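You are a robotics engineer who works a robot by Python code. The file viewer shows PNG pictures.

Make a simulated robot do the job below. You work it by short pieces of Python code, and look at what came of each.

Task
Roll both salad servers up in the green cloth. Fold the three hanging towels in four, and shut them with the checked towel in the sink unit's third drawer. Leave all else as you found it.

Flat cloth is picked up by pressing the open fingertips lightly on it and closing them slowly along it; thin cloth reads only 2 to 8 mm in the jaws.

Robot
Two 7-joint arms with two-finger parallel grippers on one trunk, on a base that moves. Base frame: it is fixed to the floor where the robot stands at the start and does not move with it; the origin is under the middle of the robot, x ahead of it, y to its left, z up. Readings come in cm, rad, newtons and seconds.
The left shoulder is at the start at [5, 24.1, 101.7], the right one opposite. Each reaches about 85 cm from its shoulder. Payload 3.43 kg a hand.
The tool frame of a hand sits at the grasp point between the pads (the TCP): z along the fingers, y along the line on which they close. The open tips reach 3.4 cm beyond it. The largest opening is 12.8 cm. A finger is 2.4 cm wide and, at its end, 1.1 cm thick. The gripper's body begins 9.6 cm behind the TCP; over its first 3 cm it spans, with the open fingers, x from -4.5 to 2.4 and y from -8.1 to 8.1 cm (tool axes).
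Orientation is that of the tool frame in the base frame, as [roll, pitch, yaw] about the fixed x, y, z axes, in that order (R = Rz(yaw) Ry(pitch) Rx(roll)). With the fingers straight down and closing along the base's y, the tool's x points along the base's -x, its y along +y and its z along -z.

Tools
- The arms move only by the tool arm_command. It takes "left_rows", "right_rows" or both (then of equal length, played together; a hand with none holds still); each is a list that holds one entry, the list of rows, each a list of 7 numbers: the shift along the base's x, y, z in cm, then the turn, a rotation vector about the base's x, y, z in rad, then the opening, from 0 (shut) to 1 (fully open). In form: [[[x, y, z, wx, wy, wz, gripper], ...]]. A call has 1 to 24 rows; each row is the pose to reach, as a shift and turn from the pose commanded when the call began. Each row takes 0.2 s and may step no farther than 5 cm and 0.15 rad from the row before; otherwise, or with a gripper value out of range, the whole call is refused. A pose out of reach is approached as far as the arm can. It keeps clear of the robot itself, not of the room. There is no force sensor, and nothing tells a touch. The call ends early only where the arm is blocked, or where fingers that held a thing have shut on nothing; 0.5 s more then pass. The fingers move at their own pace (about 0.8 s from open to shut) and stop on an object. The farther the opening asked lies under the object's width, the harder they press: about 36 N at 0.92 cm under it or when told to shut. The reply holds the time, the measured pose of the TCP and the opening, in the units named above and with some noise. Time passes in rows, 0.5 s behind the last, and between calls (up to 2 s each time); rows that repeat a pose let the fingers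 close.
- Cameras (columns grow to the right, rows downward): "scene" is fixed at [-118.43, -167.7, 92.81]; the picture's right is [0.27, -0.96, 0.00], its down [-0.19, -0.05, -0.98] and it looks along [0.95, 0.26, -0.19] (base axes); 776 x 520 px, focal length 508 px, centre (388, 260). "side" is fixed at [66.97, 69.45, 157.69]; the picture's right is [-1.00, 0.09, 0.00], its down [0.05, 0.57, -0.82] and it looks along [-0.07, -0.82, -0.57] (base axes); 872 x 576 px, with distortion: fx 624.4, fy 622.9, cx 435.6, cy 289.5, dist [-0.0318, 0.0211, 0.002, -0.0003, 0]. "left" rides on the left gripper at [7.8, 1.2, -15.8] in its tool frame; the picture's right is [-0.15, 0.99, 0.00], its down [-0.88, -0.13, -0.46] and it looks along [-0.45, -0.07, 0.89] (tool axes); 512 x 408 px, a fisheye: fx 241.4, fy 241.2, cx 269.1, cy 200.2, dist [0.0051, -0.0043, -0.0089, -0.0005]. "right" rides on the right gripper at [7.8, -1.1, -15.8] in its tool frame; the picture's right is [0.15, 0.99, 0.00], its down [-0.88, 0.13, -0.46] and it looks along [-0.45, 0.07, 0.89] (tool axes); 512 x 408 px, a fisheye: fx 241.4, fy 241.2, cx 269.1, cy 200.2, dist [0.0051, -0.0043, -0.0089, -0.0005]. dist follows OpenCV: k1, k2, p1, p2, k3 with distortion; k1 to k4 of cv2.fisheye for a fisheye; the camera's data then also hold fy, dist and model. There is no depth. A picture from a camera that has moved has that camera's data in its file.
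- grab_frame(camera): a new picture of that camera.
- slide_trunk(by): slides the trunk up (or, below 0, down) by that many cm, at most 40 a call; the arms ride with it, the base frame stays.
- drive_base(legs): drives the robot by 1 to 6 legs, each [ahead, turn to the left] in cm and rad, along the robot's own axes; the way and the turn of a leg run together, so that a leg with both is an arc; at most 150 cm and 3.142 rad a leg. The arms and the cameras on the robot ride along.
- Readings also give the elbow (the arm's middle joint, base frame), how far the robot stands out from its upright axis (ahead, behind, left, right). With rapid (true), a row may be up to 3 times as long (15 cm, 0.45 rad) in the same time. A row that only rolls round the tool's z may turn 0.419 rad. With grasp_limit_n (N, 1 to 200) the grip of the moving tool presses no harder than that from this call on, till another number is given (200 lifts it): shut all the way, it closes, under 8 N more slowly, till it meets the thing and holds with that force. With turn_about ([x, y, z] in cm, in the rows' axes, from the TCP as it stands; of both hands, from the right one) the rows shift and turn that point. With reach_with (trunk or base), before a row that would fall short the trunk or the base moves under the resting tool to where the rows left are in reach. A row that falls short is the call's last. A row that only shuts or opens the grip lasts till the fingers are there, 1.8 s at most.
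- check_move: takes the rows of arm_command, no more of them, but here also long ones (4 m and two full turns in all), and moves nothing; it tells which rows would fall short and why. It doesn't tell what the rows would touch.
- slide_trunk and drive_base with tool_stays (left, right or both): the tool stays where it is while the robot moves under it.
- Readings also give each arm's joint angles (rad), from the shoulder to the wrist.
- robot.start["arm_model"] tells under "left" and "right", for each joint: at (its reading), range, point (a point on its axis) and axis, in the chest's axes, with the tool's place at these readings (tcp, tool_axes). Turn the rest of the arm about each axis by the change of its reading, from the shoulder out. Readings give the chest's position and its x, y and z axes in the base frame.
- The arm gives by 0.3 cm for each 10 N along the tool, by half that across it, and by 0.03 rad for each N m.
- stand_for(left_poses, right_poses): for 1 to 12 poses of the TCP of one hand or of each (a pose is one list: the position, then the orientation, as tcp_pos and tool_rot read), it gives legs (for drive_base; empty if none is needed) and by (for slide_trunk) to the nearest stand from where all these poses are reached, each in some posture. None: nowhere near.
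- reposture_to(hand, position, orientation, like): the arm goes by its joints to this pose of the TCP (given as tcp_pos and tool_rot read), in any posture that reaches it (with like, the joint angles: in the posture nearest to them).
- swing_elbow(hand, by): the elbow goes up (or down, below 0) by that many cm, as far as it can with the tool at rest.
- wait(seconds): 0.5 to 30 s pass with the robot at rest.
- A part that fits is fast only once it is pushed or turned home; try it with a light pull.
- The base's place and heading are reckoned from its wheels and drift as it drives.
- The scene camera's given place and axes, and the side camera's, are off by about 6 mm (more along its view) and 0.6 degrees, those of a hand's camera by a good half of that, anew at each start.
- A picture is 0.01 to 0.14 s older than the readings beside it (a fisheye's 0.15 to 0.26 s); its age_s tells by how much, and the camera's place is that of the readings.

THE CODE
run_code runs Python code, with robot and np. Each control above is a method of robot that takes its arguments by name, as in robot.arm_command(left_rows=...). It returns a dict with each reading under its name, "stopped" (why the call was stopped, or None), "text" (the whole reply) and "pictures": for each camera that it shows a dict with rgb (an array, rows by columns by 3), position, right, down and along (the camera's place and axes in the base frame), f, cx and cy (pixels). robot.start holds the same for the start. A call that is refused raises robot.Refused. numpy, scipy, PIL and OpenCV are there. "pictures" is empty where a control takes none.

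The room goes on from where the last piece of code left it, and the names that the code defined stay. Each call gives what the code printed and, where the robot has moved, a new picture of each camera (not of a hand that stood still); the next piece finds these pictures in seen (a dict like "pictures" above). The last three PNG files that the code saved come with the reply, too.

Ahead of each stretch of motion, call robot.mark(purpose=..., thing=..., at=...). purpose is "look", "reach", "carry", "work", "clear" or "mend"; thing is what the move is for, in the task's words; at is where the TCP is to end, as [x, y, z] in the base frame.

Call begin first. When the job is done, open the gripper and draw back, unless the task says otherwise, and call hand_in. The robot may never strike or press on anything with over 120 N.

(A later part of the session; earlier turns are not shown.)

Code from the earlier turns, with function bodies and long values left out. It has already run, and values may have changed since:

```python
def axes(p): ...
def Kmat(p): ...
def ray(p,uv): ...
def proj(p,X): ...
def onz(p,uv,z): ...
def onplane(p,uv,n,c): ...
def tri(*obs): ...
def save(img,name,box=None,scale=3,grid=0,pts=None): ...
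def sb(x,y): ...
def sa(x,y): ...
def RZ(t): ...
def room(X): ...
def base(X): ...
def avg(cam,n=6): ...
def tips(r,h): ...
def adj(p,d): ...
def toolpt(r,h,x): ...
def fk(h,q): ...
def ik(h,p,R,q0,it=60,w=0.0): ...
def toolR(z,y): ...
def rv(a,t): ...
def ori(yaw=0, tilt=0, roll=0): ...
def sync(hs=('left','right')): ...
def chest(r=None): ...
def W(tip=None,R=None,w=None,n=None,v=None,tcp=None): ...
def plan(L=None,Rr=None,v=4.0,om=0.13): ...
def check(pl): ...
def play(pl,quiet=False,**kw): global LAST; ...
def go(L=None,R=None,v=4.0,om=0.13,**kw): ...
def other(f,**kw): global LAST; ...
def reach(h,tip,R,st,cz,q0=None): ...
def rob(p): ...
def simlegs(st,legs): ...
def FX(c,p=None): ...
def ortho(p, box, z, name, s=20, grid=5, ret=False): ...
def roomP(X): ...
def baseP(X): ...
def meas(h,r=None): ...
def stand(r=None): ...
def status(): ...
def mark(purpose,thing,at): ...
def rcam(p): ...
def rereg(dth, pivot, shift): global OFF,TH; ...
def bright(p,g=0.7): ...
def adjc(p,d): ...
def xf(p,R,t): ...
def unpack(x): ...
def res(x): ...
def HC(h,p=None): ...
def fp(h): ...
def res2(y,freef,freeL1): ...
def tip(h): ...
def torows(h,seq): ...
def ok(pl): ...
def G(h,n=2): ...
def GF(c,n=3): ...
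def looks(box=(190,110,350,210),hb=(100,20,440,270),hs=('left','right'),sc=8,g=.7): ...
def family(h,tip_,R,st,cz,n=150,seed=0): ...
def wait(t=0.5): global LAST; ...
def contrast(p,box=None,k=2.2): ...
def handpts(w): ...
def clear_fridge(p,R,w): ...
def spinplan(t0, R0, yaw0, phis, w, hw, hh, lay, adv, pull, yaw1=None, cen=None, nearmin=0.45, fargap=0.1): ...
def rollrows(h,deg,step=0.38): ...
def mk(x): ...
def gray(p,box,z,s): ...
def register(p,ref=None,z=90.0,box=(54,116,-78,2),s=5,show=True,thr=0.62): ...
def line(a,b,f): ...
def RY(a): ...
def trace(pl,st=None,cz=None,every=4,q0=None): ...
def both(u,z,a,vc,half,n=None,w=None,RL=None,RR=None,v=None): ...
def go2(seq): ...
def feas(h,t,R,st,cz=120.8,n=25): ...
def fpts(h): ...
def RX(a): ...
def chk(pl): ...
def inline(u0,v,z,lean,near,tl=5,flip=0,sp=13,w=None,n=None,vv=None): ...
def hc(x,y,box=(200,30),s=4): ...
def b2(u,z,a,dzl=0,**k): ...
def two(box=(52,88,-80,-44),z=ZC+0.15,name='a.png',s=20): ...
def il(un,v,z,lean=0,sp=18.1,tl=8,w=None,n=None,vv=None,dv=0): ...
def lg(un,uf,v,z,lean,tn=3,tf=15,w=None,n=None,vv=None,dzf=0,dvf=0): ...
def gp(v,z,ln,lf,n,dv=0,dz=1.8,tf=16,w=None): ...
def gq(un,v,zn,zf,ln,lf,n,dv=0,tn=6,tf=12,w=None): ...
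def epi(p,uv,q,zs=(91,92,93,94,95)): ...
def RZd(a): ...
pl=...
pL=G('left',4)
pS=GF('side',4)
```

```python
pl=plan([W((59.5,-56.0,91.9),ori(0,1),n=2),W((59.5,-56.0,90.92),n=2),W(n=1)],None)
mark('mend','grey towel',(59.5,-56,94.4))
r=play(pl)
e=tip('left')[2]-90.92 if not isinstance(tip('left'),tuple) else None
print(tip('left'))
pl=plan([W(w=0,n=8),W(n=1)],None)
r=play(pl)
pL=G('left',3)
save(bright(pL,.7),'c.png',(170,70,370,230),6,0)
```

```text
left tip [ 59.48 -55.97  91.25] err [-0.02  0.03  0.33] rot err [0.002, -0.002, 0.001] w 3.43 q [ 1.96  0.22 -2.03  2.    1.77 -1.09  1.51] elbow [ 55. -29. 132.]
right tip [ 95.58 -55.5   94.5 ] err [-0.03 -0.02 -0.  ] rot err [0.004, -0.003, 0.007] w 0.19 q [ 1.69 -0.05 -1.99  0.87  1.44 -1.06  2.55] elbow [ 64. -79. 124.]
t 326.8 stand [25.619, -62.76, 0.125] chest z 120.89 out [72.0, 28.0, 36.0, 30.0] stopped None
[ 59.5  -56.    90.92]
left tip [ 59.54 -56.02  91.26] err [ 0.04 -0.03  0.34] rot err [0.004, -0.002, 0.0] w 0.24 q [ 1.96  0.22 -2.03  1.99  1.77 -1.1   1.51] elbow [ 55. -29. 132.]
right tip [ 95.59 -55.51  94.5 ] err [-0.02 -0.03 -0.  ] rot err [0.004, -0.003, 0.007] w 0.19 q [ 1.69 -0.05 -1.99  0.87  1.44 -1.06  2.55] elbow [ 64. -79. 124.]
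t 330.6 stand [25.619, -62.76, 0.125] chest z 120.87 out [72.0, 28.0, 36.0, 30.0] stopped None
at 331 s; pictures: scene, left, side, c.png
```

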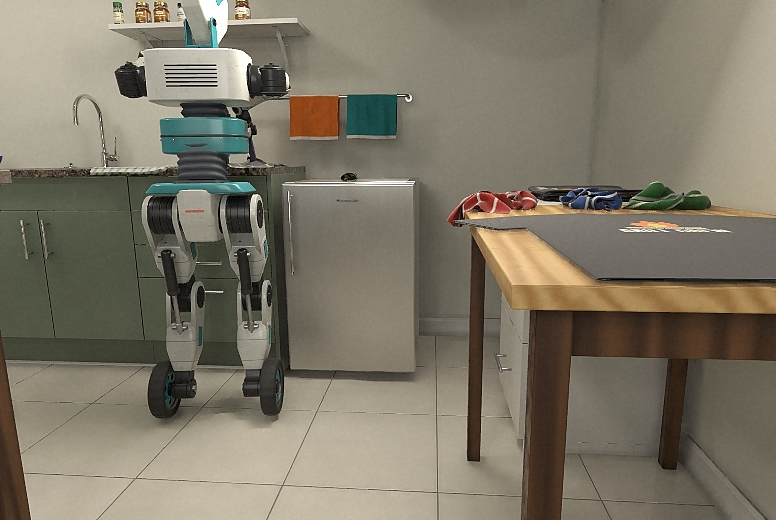

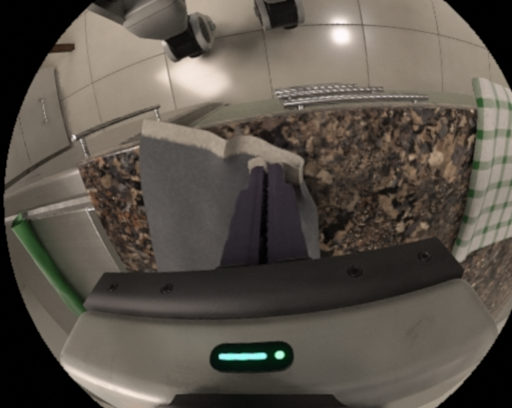

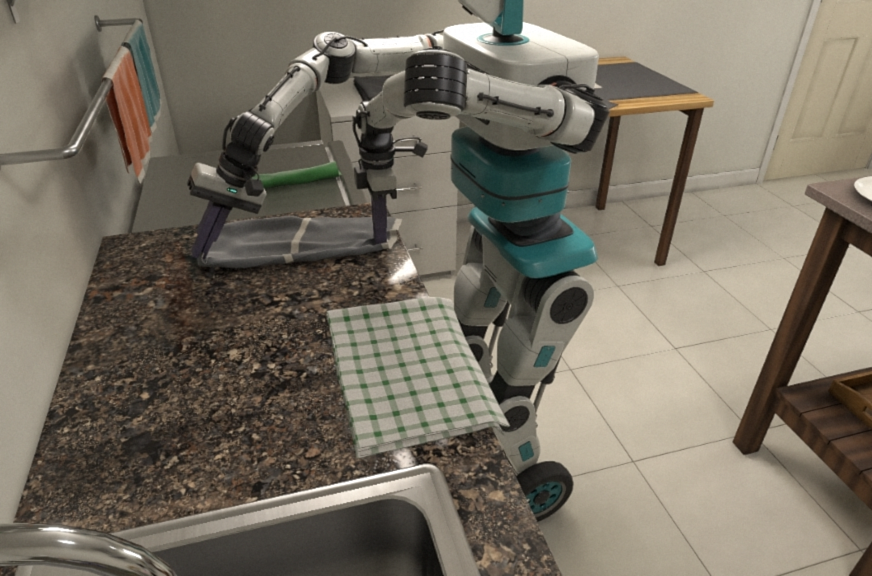

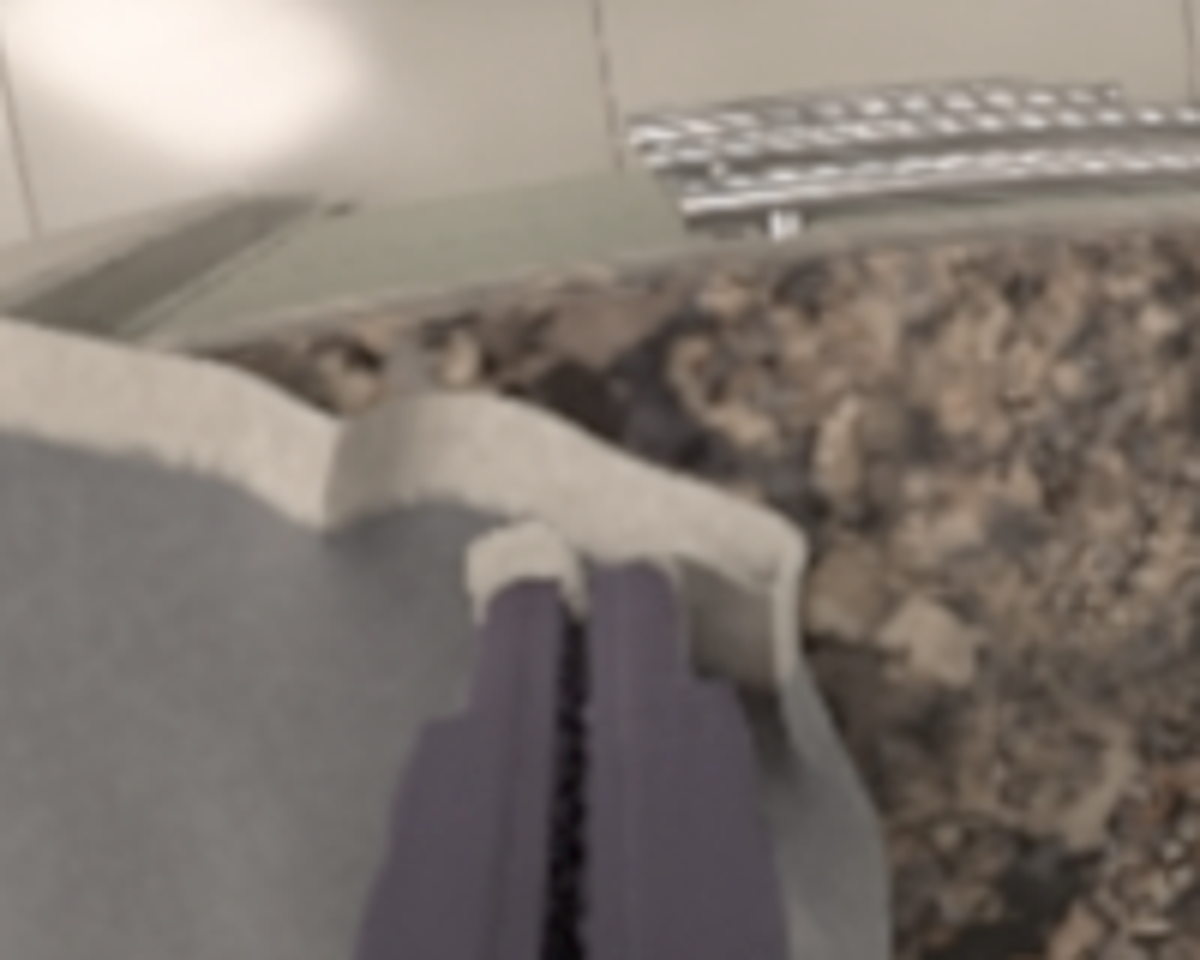

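```python
def FR(lean,tilt,yaw): return RX(lean)@RY(-tilt)@ori(yaw,0,0)
def NL(lean,tilt): return RX(lean)@ori(0,tilt)
un,uf=52.7,89.5
lift=[(W((58.5,-55.5,96),NL(0,3),n=3),W((95,-55,97.5),FR(5,31,-80),n=3)),
      (W((un,-50,114.5),NL(0,20),n=8),W((uf,-50,114.5),FR(35,25,-80),n=8)),(W(n=2),W(n=2))]
lay=[(W((un,-48.5,112),NL(0,20),n=2),W((uf,-48.5,112),FR(35,25,-80),n=2)),
     (W((un,-40.5,104),NL(0,12),n=5),W((uf,-40.5,104),FR(35,25,-70),n=5)),
     (W((un,-40,99),NL(10,8),n=10),W((uf,-40,99),FR(33,23,10),n=10)),
     (W((un,-44,93),NL(25,3),n=10),W((uf,-44,93),FR(25,20,90),n=10))]
pl=go2(lift+lay); check(pl)
import inspect
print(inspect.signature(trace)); trace(pl,every=4)
```

```text
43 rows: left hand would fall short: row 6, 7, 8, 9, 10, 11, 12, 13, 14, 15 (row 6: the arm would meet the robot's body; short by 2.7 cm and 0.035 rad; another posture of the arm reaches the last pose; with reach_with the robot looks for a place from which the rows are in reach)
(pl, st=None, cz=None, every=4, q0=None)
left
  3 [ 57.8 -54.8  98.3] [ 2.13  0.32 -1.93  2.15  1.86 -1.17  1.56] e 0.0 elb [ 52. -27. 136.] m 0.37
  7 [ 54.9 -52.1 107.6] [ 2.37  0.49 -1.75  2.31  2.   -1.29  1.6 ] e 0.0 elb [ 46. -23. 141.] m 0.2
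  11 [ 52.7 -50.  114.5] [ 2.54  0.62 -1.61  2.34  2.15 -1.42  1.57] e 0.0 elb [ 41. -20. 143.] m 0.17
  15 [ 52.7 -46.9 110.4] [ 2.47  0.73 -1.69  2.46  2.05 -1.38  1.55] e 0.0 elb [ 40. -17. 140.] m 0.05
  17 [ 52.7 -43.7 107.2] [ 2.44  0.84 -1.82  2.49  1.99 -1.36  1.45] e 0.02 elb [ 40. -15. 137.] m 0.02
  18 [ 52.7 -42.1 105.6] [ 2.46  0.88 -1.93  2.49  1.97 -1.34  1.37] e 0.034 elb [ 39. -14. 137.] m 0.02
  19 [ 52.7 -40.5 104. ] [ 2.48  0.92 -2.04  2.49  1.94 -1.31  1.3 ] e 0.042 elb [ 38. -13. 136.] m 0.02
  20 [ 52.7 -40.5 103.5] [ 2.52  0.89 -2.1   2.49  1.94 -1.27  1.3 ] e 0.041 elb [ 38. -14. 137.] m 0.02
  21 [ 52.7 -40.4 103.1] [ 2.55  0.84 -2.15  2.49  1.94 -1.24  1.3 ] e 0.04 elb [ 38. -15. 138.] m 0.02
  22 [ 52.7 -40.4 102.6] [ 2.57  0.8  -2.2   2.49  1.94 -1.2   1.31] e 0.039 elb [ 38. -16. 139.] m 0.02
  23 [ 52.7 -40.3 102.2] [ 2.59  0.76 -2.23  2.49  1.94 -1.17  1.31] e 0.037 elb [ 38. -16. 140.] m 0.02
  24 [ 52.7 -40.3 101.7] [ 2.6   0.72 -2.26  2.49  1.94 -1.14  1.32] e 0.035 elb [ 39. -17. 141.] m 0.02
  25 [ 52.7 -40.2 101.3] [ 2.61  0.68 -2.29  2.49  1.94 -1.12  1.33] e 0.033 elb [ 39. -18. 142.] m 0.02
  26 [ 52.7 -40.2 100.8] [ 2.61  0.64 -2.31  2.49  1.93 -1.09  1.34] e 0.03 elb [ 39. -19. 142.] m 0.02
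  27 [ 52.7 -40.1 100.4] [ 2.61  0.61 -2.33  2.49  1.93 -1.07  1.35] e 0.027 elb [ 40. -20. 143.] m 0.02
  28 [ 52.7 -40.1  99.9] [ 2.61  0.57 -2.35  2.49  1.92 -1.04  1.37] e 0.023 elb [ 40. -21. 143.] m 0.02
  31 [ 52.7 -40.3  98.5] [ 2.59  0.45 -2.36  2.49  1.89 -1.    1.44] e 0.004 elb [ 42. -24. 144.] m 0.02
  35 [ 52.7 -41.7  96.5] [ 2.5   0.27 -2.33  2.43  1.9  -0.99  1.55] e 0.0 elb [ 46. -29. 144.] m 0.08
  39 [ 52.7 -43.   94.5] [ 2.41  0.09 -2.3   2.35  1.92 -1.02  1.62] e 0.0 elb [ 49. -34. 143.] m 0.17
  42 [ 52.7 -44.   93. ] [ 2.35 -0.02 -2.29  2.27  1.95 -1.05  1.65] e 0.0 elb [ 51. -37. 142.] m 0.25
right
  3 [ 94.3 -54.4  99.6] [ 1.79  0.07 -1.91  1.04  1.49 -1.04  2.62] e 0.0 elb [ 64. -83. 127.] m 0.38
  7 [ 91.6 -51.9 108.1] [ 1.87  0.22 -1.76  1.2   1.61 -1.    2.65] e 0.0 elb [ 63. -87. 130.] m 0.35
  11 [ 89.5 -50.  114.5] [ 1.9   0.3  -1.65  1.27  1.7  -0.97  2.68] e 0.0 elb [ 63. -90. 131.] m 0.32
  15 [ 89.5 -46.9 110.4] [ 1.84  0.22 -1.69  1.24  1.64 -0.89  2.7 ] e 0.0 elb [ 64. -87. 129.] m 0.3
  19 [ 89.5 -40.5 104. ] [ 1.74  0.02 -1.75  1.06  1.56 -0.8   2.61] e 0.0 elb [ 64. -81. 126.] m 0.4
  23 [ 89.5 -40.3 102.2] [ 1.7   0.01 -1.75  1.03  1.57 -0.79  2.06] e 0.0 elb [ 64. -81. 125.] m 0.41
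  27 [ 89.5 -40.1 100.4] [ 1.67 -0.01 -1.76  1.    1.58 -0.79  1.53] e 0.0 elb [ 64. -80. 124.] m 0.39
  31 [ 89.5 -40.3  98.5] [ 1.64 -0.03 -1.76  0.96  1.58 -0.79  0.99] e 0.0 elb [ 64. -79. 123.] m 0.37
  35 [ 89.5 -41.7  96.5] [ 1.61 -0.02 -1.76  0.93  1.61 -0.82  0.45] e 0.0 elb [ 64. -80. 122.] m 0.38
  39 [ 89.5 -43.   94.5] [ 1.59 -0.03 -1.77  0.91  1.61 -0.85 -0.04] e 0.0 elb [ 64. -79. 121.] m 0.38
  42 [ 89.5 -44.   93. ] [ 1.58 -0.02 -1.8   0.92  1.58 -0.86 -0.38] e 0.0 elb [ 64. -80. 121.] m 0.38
at 331 s; pictures: scene, side
```

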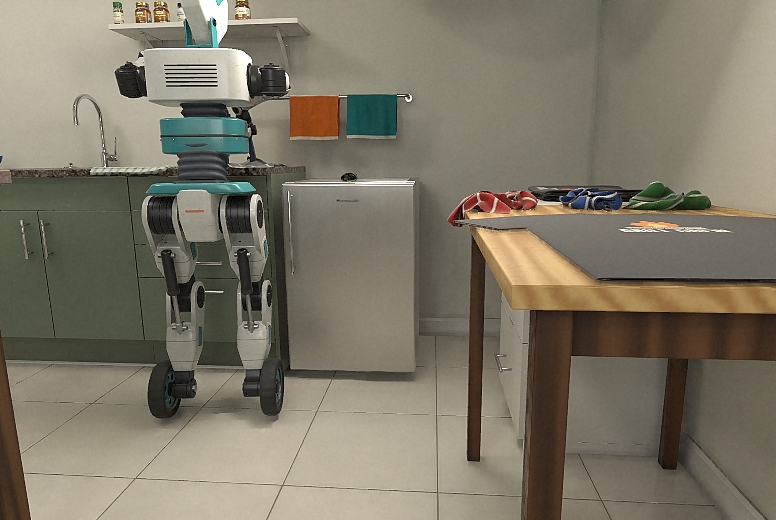

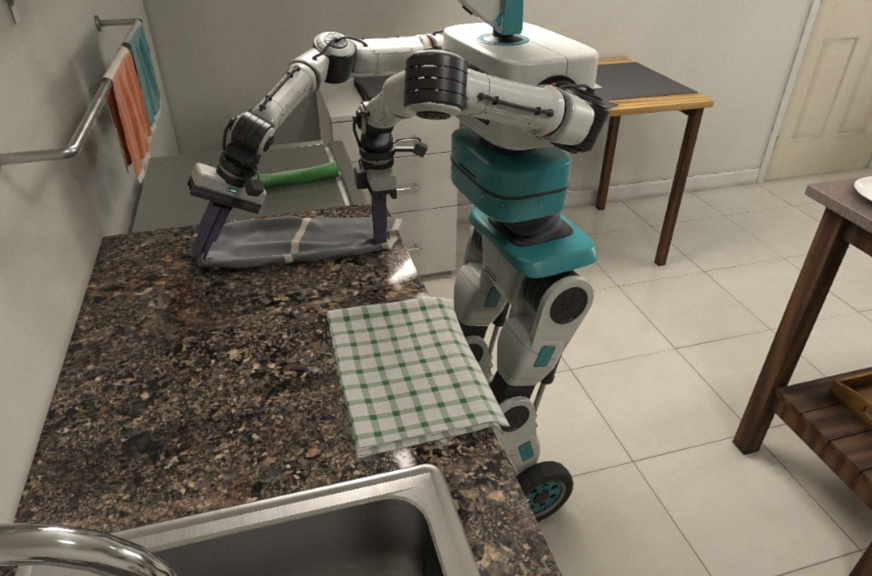

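```python
for un,ln,tn in [(52.7,-25,0),(52.7,0,0),(52.7,-40,0),(54,-20,0),(56.5,0,0),(56.5,-20,0),(57,-15,8),(58,0,5)]:
    uf=un+36.8
    lift=[(W((58.5,-55.5,96),NL(ln*.2,1),n=3),W((95,-55,97.5),FR(5,31,-80),n=3)),
      (W((un,-50,114.5),NL(ln,tn),n=8),W((uf,-50,114.5),FR(35,28,-80),n=8))]
    lay=[(W((un,-48.5,112),NL(ln,tn),n=2),W((uf,-48.5,112),FR(35,28,-80),n=2)),
     (W((un,-40.5,104),NL(ln*.7,tn),n=5),W((uf,-40.5,104),FR(35,28,-70),n=5)),
     (W((un,-40,99),NL(ln*.2,tn*.5),n=10),W((uf,-40,99),FR(33,26,10),n=10)),
     (W((un,-44,93),NL(10,0),n=10),W((uf,-44,93),FR(25,24,90),n=10))]
    print(un,ln,tn); pl=go2(lift+lay); check(pl)
```

```text
52.7 -25 0
41 rows: every row is in reach
52.7 0 0
41 rows: every row is in reach
52.7 -40 0
41 rows: every row is in reach
54 -20 0
41 rows: every row is in reach
56.5 0 0
41 rows: every row is in reach
56.5 -20 0
41 rows: every row is in reach
57 -15 8
41 rows: every row is in reach
58 0 5
41 rows: every row is in reach
at 331 s; pictures: scene, side
```

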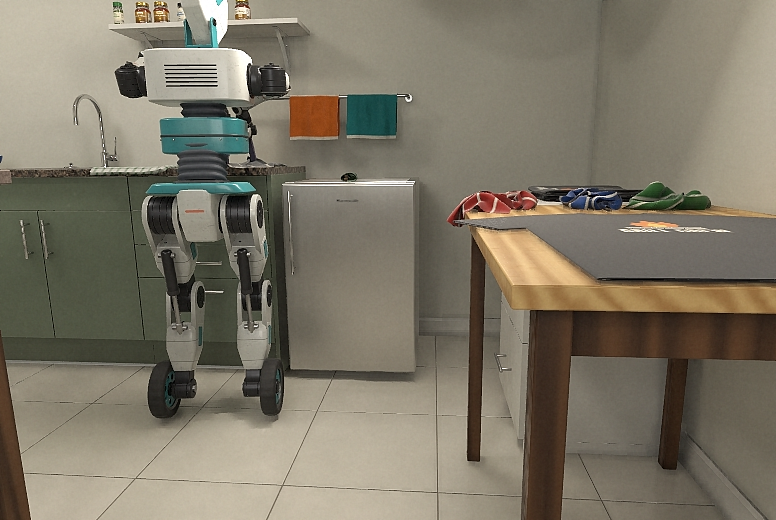

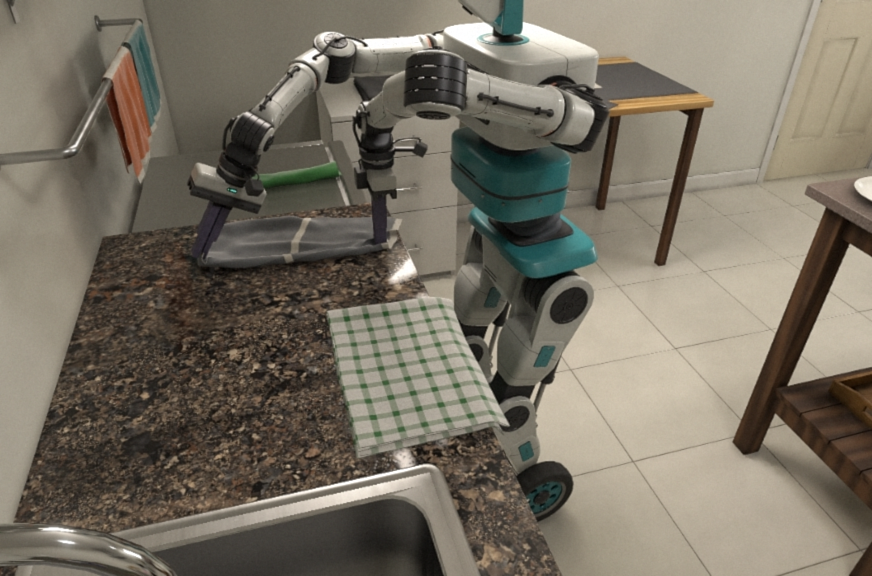

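```python
un,uf=53.7,90.5
mark('mend','grey towel',(un,-50,118))
pl=go2([(W((58.8,-55.6,95),NL(0,1),n=3),W((95.2,-55.2,96.8),FR(4,31,-80),n=3)),(W((57,-53.5,102),NL(-3,0),n=3),W((93.7,-53.5,103),FR(15,30,-80),n=3)),(W(n=1),W(n=1))])
r=play(pl)
save(bright(GF('side'),.8),'s.png',(190,150,430,290),6,10)
looks(box=None)
```

```text
left tip [ 57.   -53.53 102.09] err [-0.01 -0.05  0.09] rot err [0.004, -0.004, 0.0] w 0.24 q [ 2.14  0.44 -1.85  2.1   2.02 -1.26  1.4 ] elbow [ 50. -24. 136.]
right tip [ 93.67 -53.51 102.96] err [-0.03 -0.03 -0.04] rot err [0.004, -0.001, 0.003] w 0.19 q [ 1.83  0.14 -1.86  1.12  1.52 -1.    2.65] elbow [ 64. -85. 128.]
t 332.4 stand [25.619, -62.76, 0.125] chest z 120.77 out [70.0, 28.0, 42.0, 34.0] stopped None
at 333 s; pictures: scene, right, left, side, s.png, h.png
```

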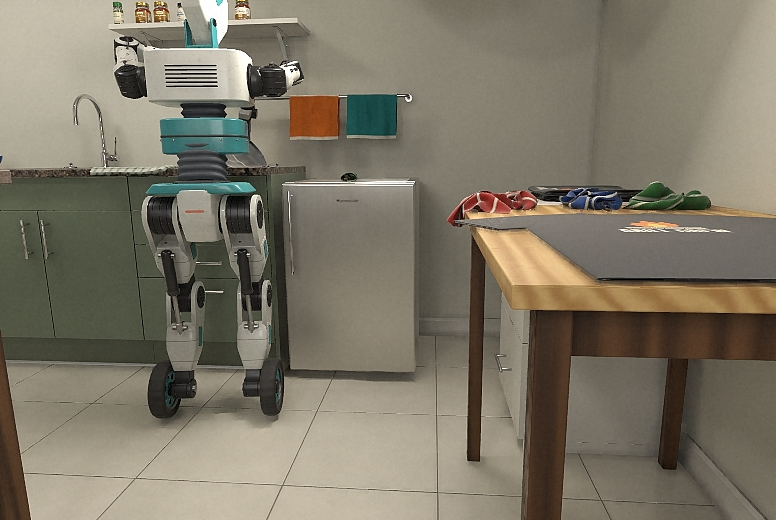

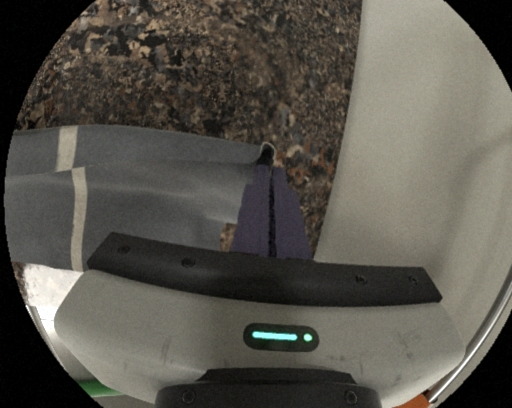

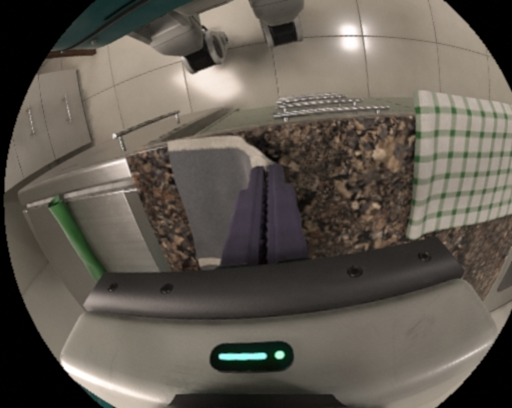

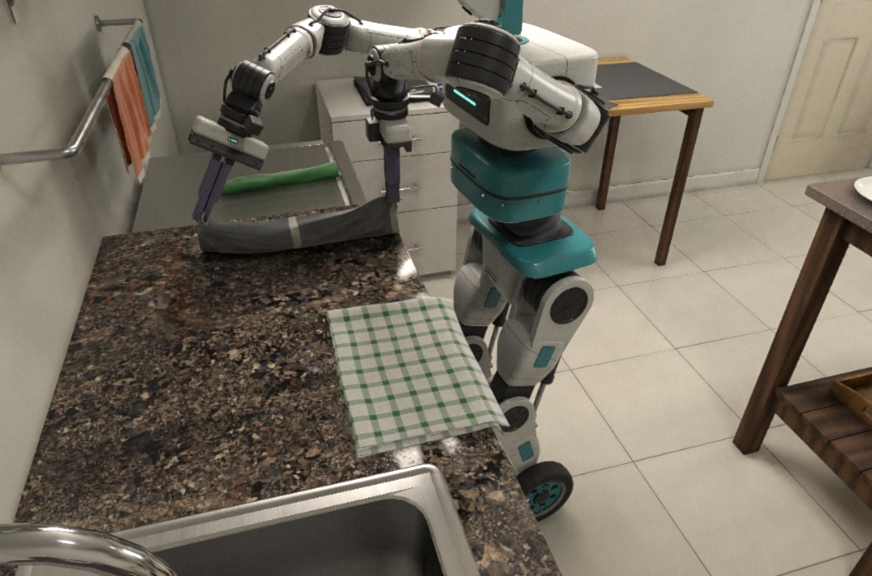

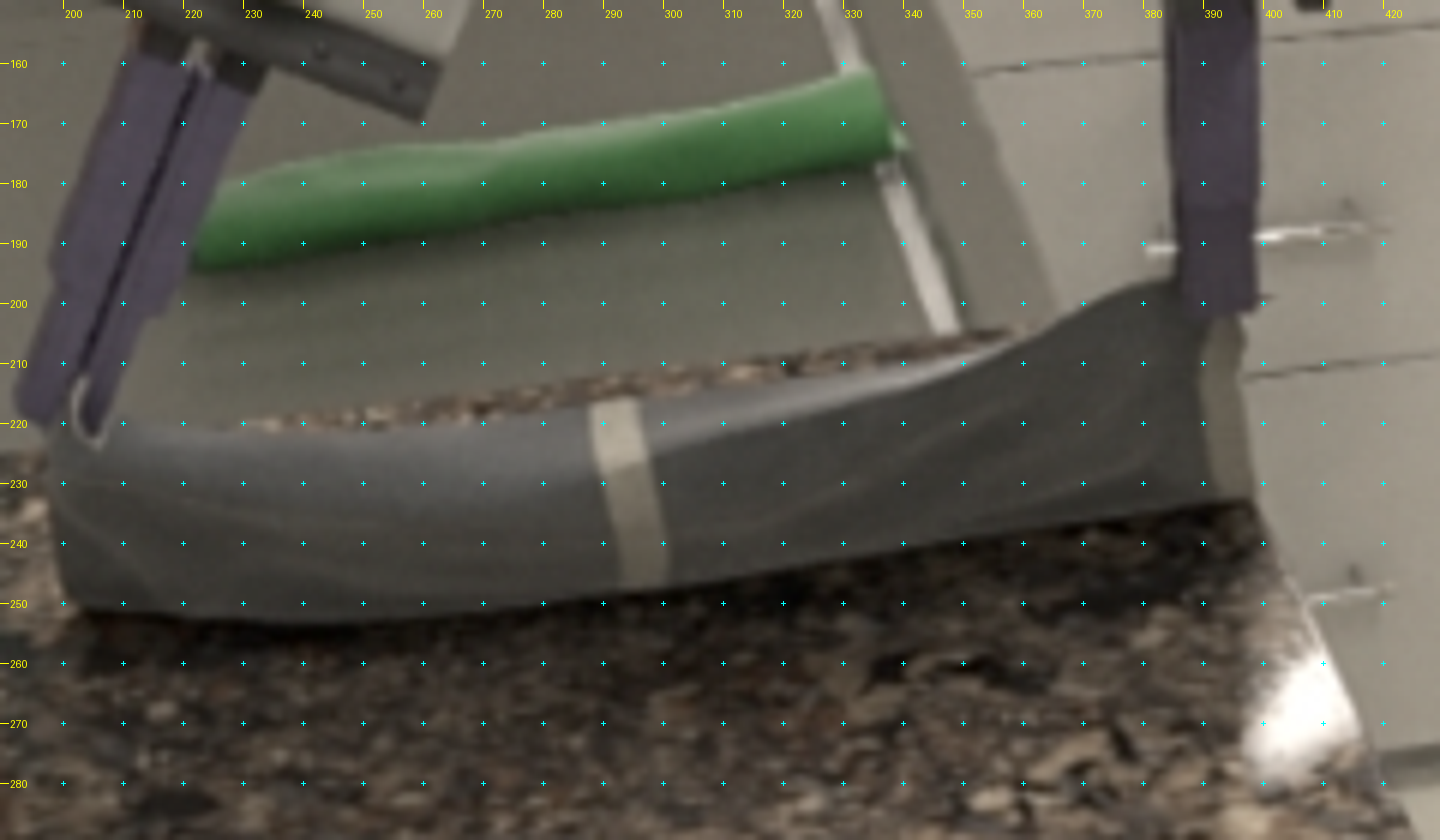

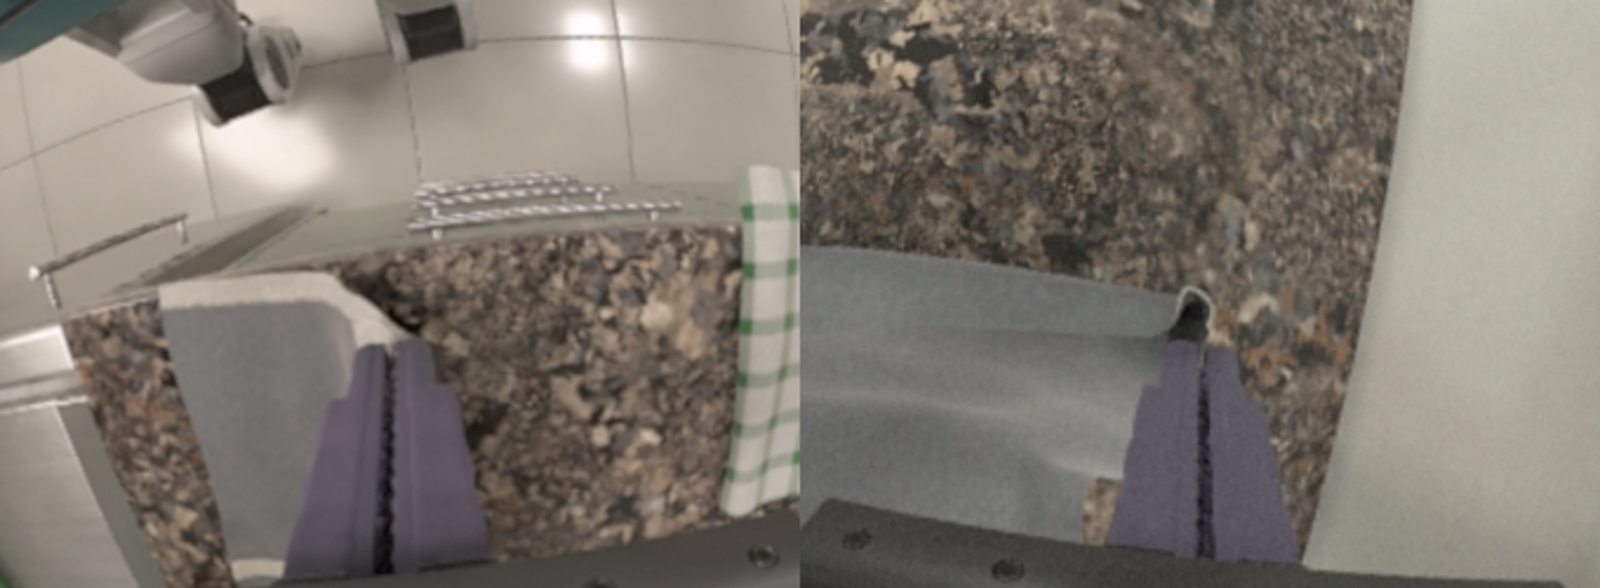

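```python
un,uf=53.7,91.0
pl=go2([(W((un,-50.5,114.5),NL(-8,0),n=6),W((uf,-49.5,115),FR(35,28,-80),n=6)),(W(n=2),W(n=2))])
r=play(pl)
save(bright(GF('side'),.8),'s.png',(170,110,450,290),5,10)
save(bright(GF('scene'),.8),'t.png',(200,90,320,190),9,10)
looks(box=None)
```

```text
left tip [ 53.72 -50.49 114.53] err [0.02 0.01 0.03] rot err [0.0, 0.0, 0.0] w 0.24 q [ 2.34  0.66 -1.66  2.08  2.32 -1.49  1.28] elbow [ 44. -18. 138.]
right tip [ 91.03 -49.52 114.99] err [ 0.03 -0.05 -0.03] rot err [0.007, -0.005, 0.005] w 0.19 q [ 1.91  0.28 -1.66  1.23  1.65 -0.94  2.7 ] elbow [ 63. -89. 131.]
t 334.4 stand [25.619, -62.76, 0.125] chest z 120.78 out [68.0, 28.0, 48.0, 37.0] stopped None
at 337 s; pictures: scene, right, left, side, s.png, t.png, h.png
```

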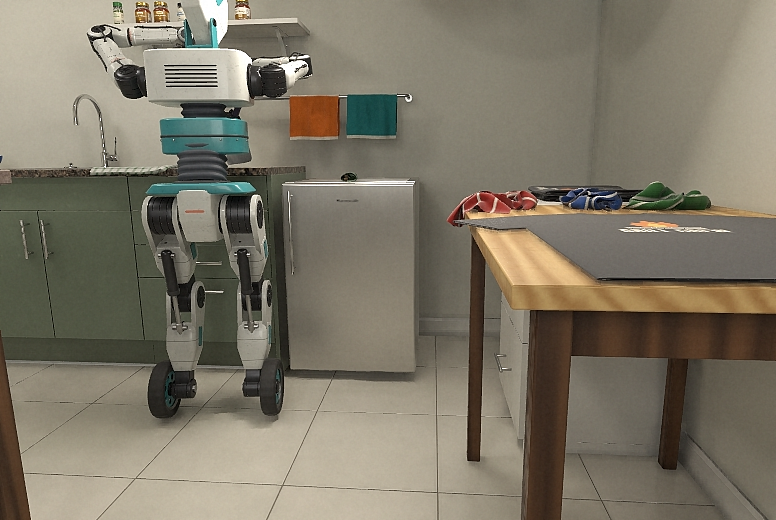

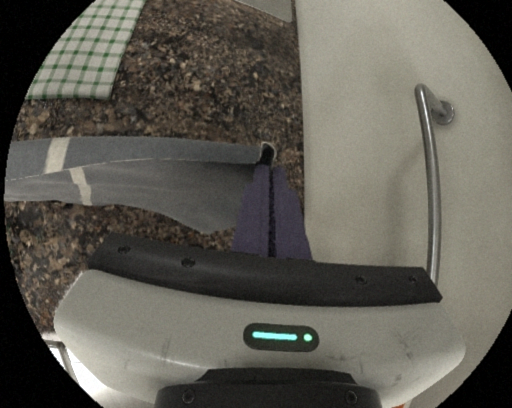

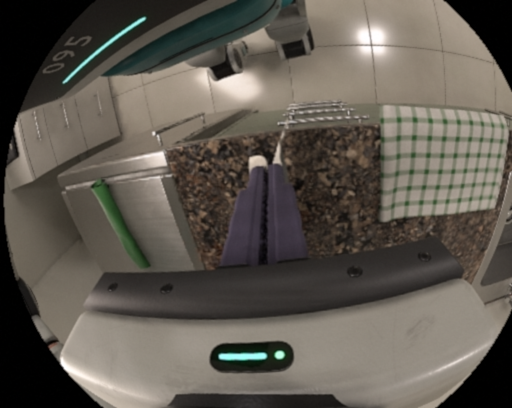

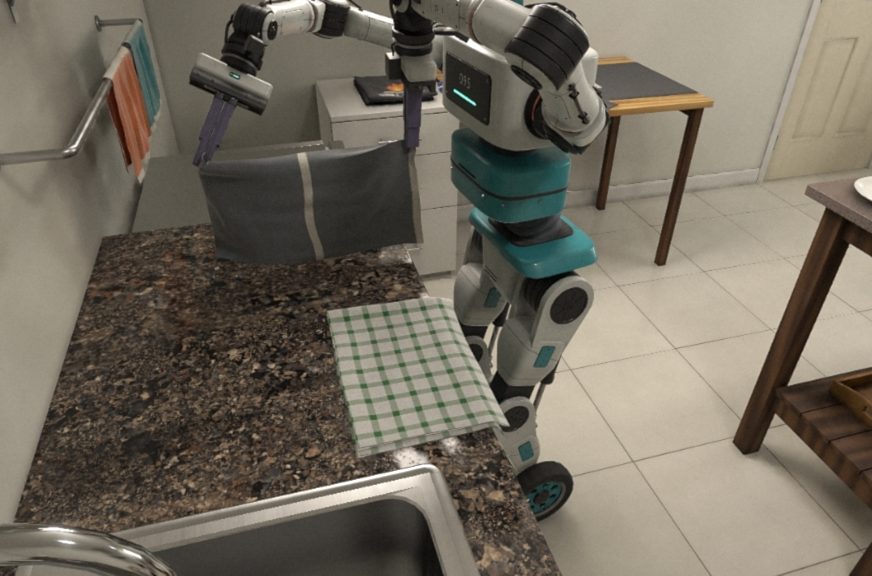

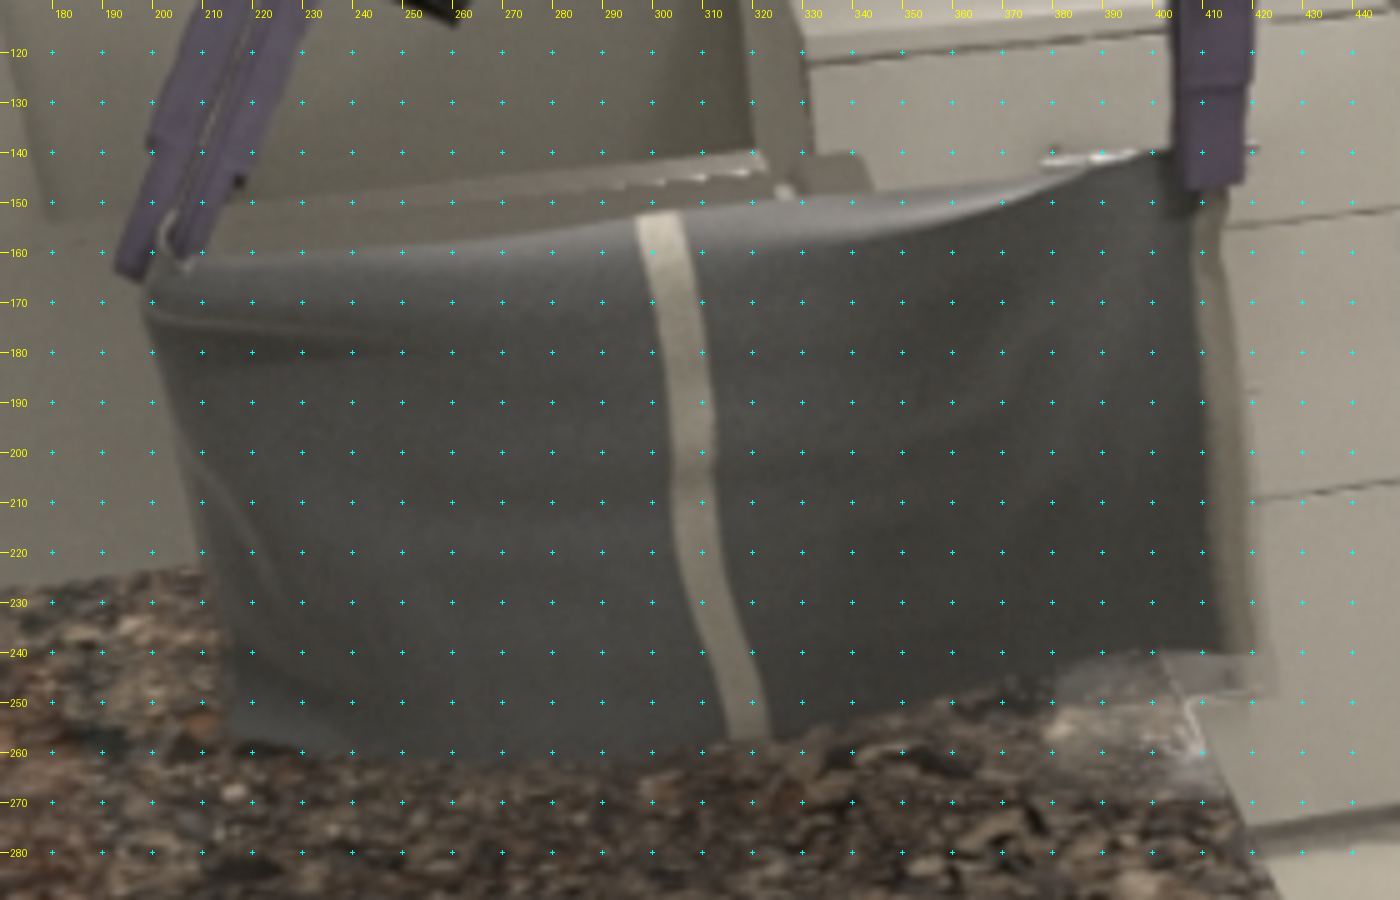

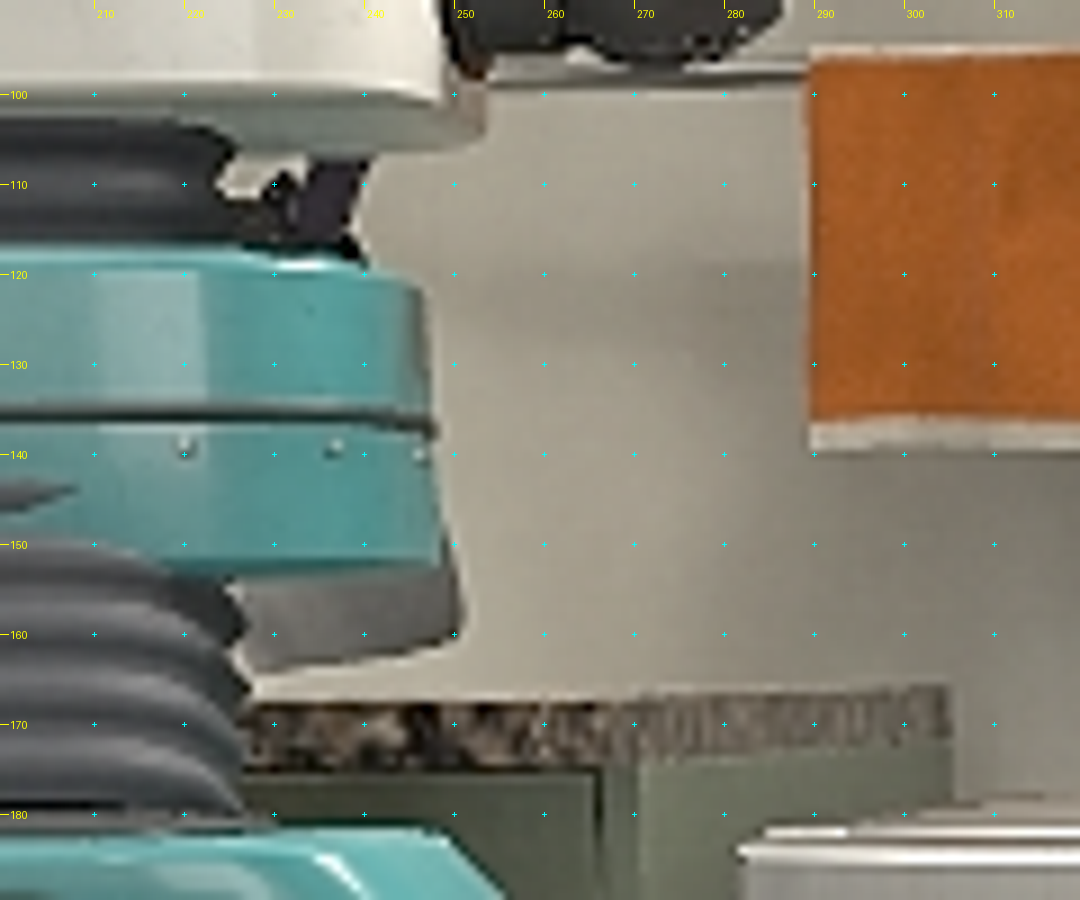

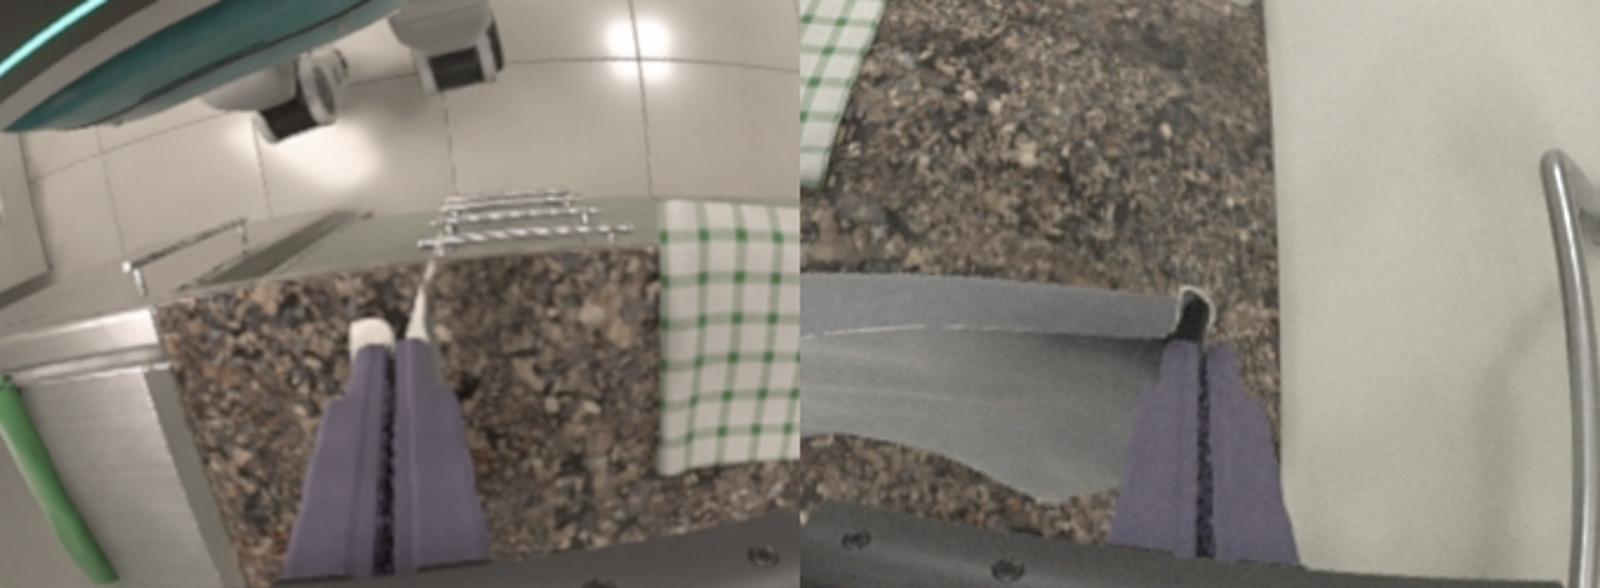

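```python
pS=GF('side',4); pC=GF('scene',4); pL=G('left',4); pR=G('right',4)
save(bright(pS,.6),'s.png',(190,200,440,290),6,10)
save(bright(pR,.6),'r.png',(0,120,300,260),5,10)
save(bright(pL,.7),'l.png',(230,100,320,190),10,10)
```

```text
at 337 s; pictures: s.png, r.png, l.png
```

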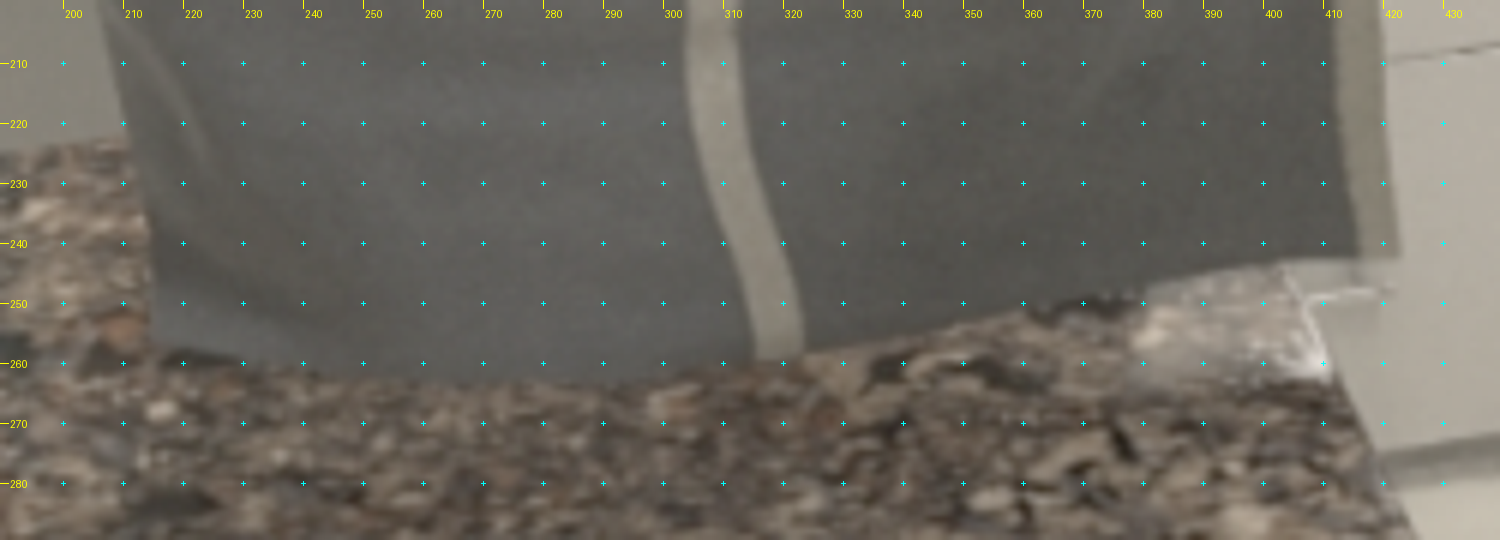

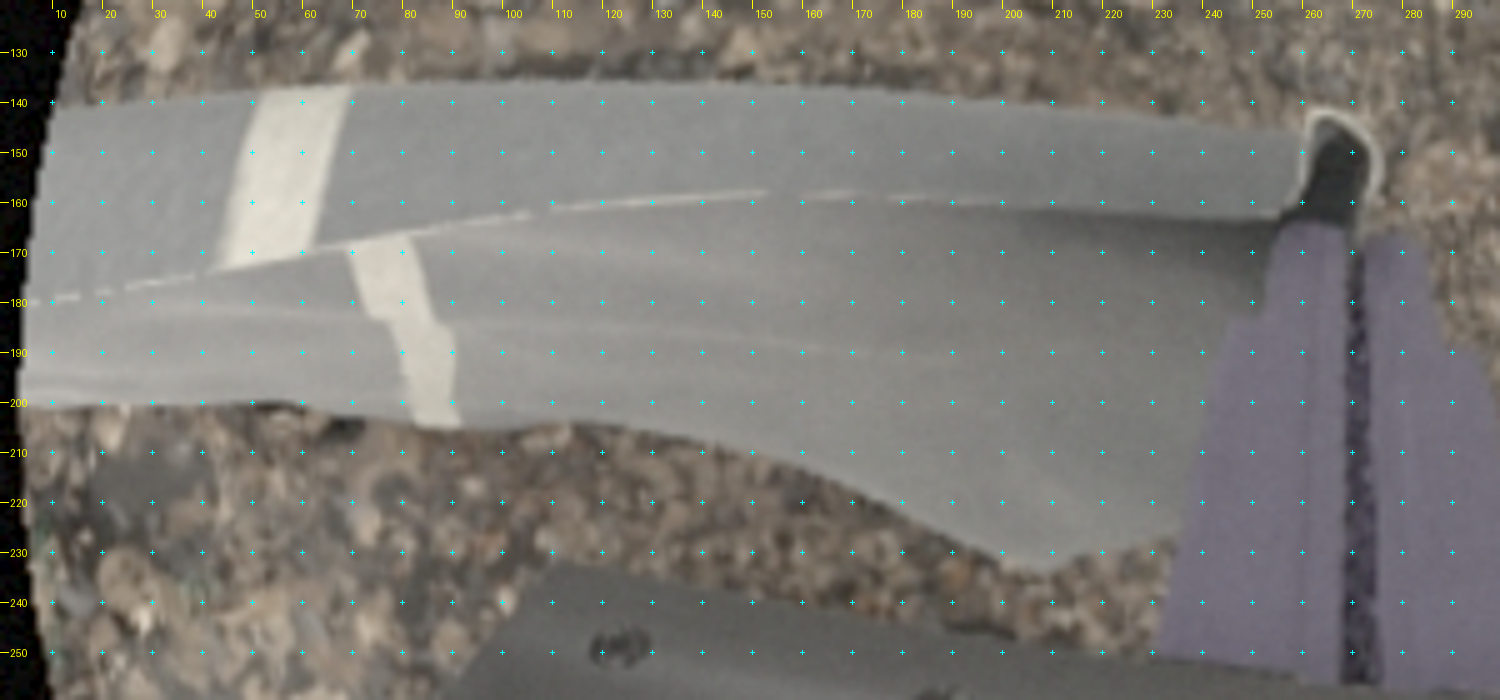

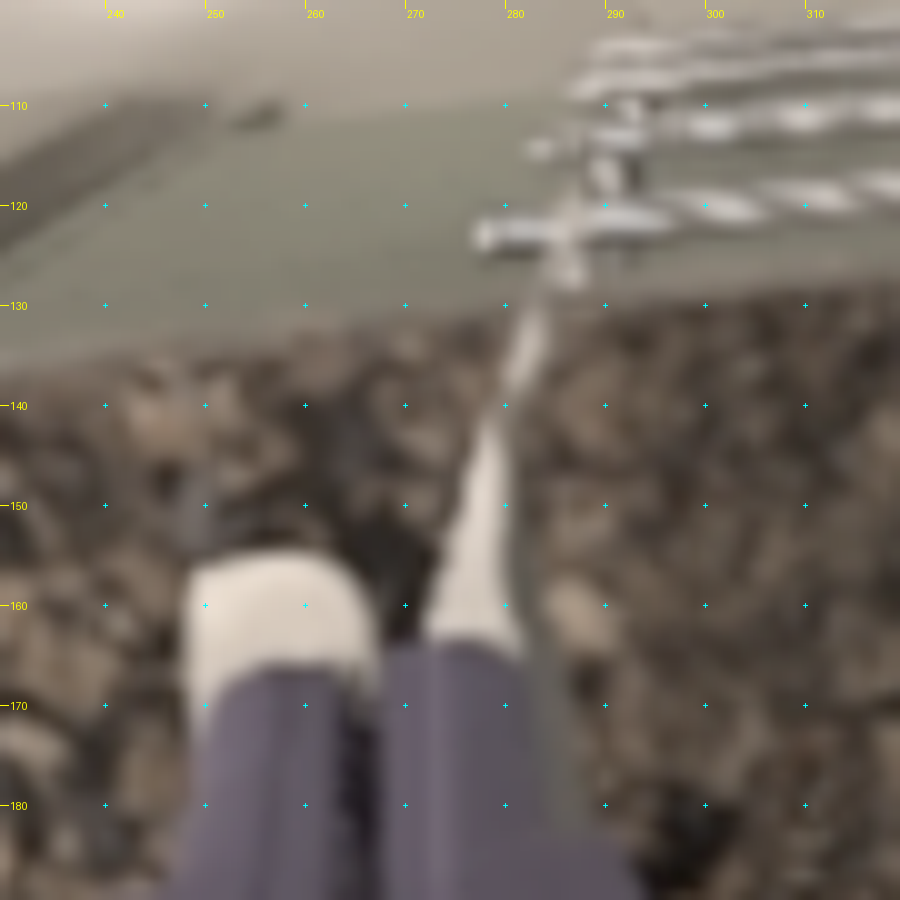

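```python
print('stripe',tri((pS,(319.3,259)),(pR,(87,204.8))))
print('far',tri((pS,(215,257.3)),(pR,(207,233.5))), tri((pS,(215,257.3)),(pC,(250.8,160))))
print('near',tri((pS,(422.5,242.5)),(pL,(287,118))), tri((pS,(422.5,242.5)),(pC,(227,164))))
```

```text
stripe (array([ 72.54, -51.64,  92.11]), [0.01, 0.01])
far (array([ 92.56, -55.81,  93.39]), [0.19, 0.19]) (array([ 92.36, -55.39,  93.79]), [0.2, 0.2])
near (array([ 51.8 , -50.06,  93.6 ]), [0.12, 0.12]) (array([ 50.1 , -59.45,  90.47]), [2.3, 2.3])
at 337 s; pictures: none, as the robot has not moved
```

```python
un,uf=53.7,91.0
seq=[(W((un,-49.3,113.6),NL(-8,0),n=3),W((uf,-45.3,114.3),FR(36,28,-80),n=3)),
     (W((un,-47.8,111.5),NL(-8,0),n=2),W((uf,-43.8,112.2),FR(36,28,-80),n=2)),
     (W((un,-40.3,104.2),NL(-6,0),n=6),W((uf,-40.3,105.5),FR(35,28,-55),n=6)),
     (W((un,-39.8,100),NL(0,0),n=8),W((uf,-40.5,101),FR(32,26,10),n=8)),(W(n=1),W(n=1))]
pl=go2(seq); check(pl)
mark('work','grey towel',(un,-39.8,103.4))
r=play(pl)
save(bright(GF('side'),.8),'s.png',(170,170,450,330),5,10)
looks(box=None)
```

```text
21 rows: every row is in reach
left tip [ 53.72 -39.8  100.03] err [0.02 0.01 0.03] rot err [-0.002, -0.002, 0.0] w 0.24 q [ 2.12  0.93 -1.91  2.36  1.88 -1.43  1.22] elbow [ 42. -12. 131.]
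right tip [ 90.99 -40.49 100.94] err [-0.    0.   -0.06] rot err [-0.001, -0.001, 0.008] w 0.19 q [ 1.69 -0.04 -1.77  0.94  1.56 -0.8   1.13] elbow [ 64. -79. 124.]
t 341.5 stand [25.619, -62.76, 0.125] chest z 120.78 out [69.0, 28.0, 54.0, 29.0] stopped None
at 342 s; pictures: scene, right, left, side, s.png, h.png
```

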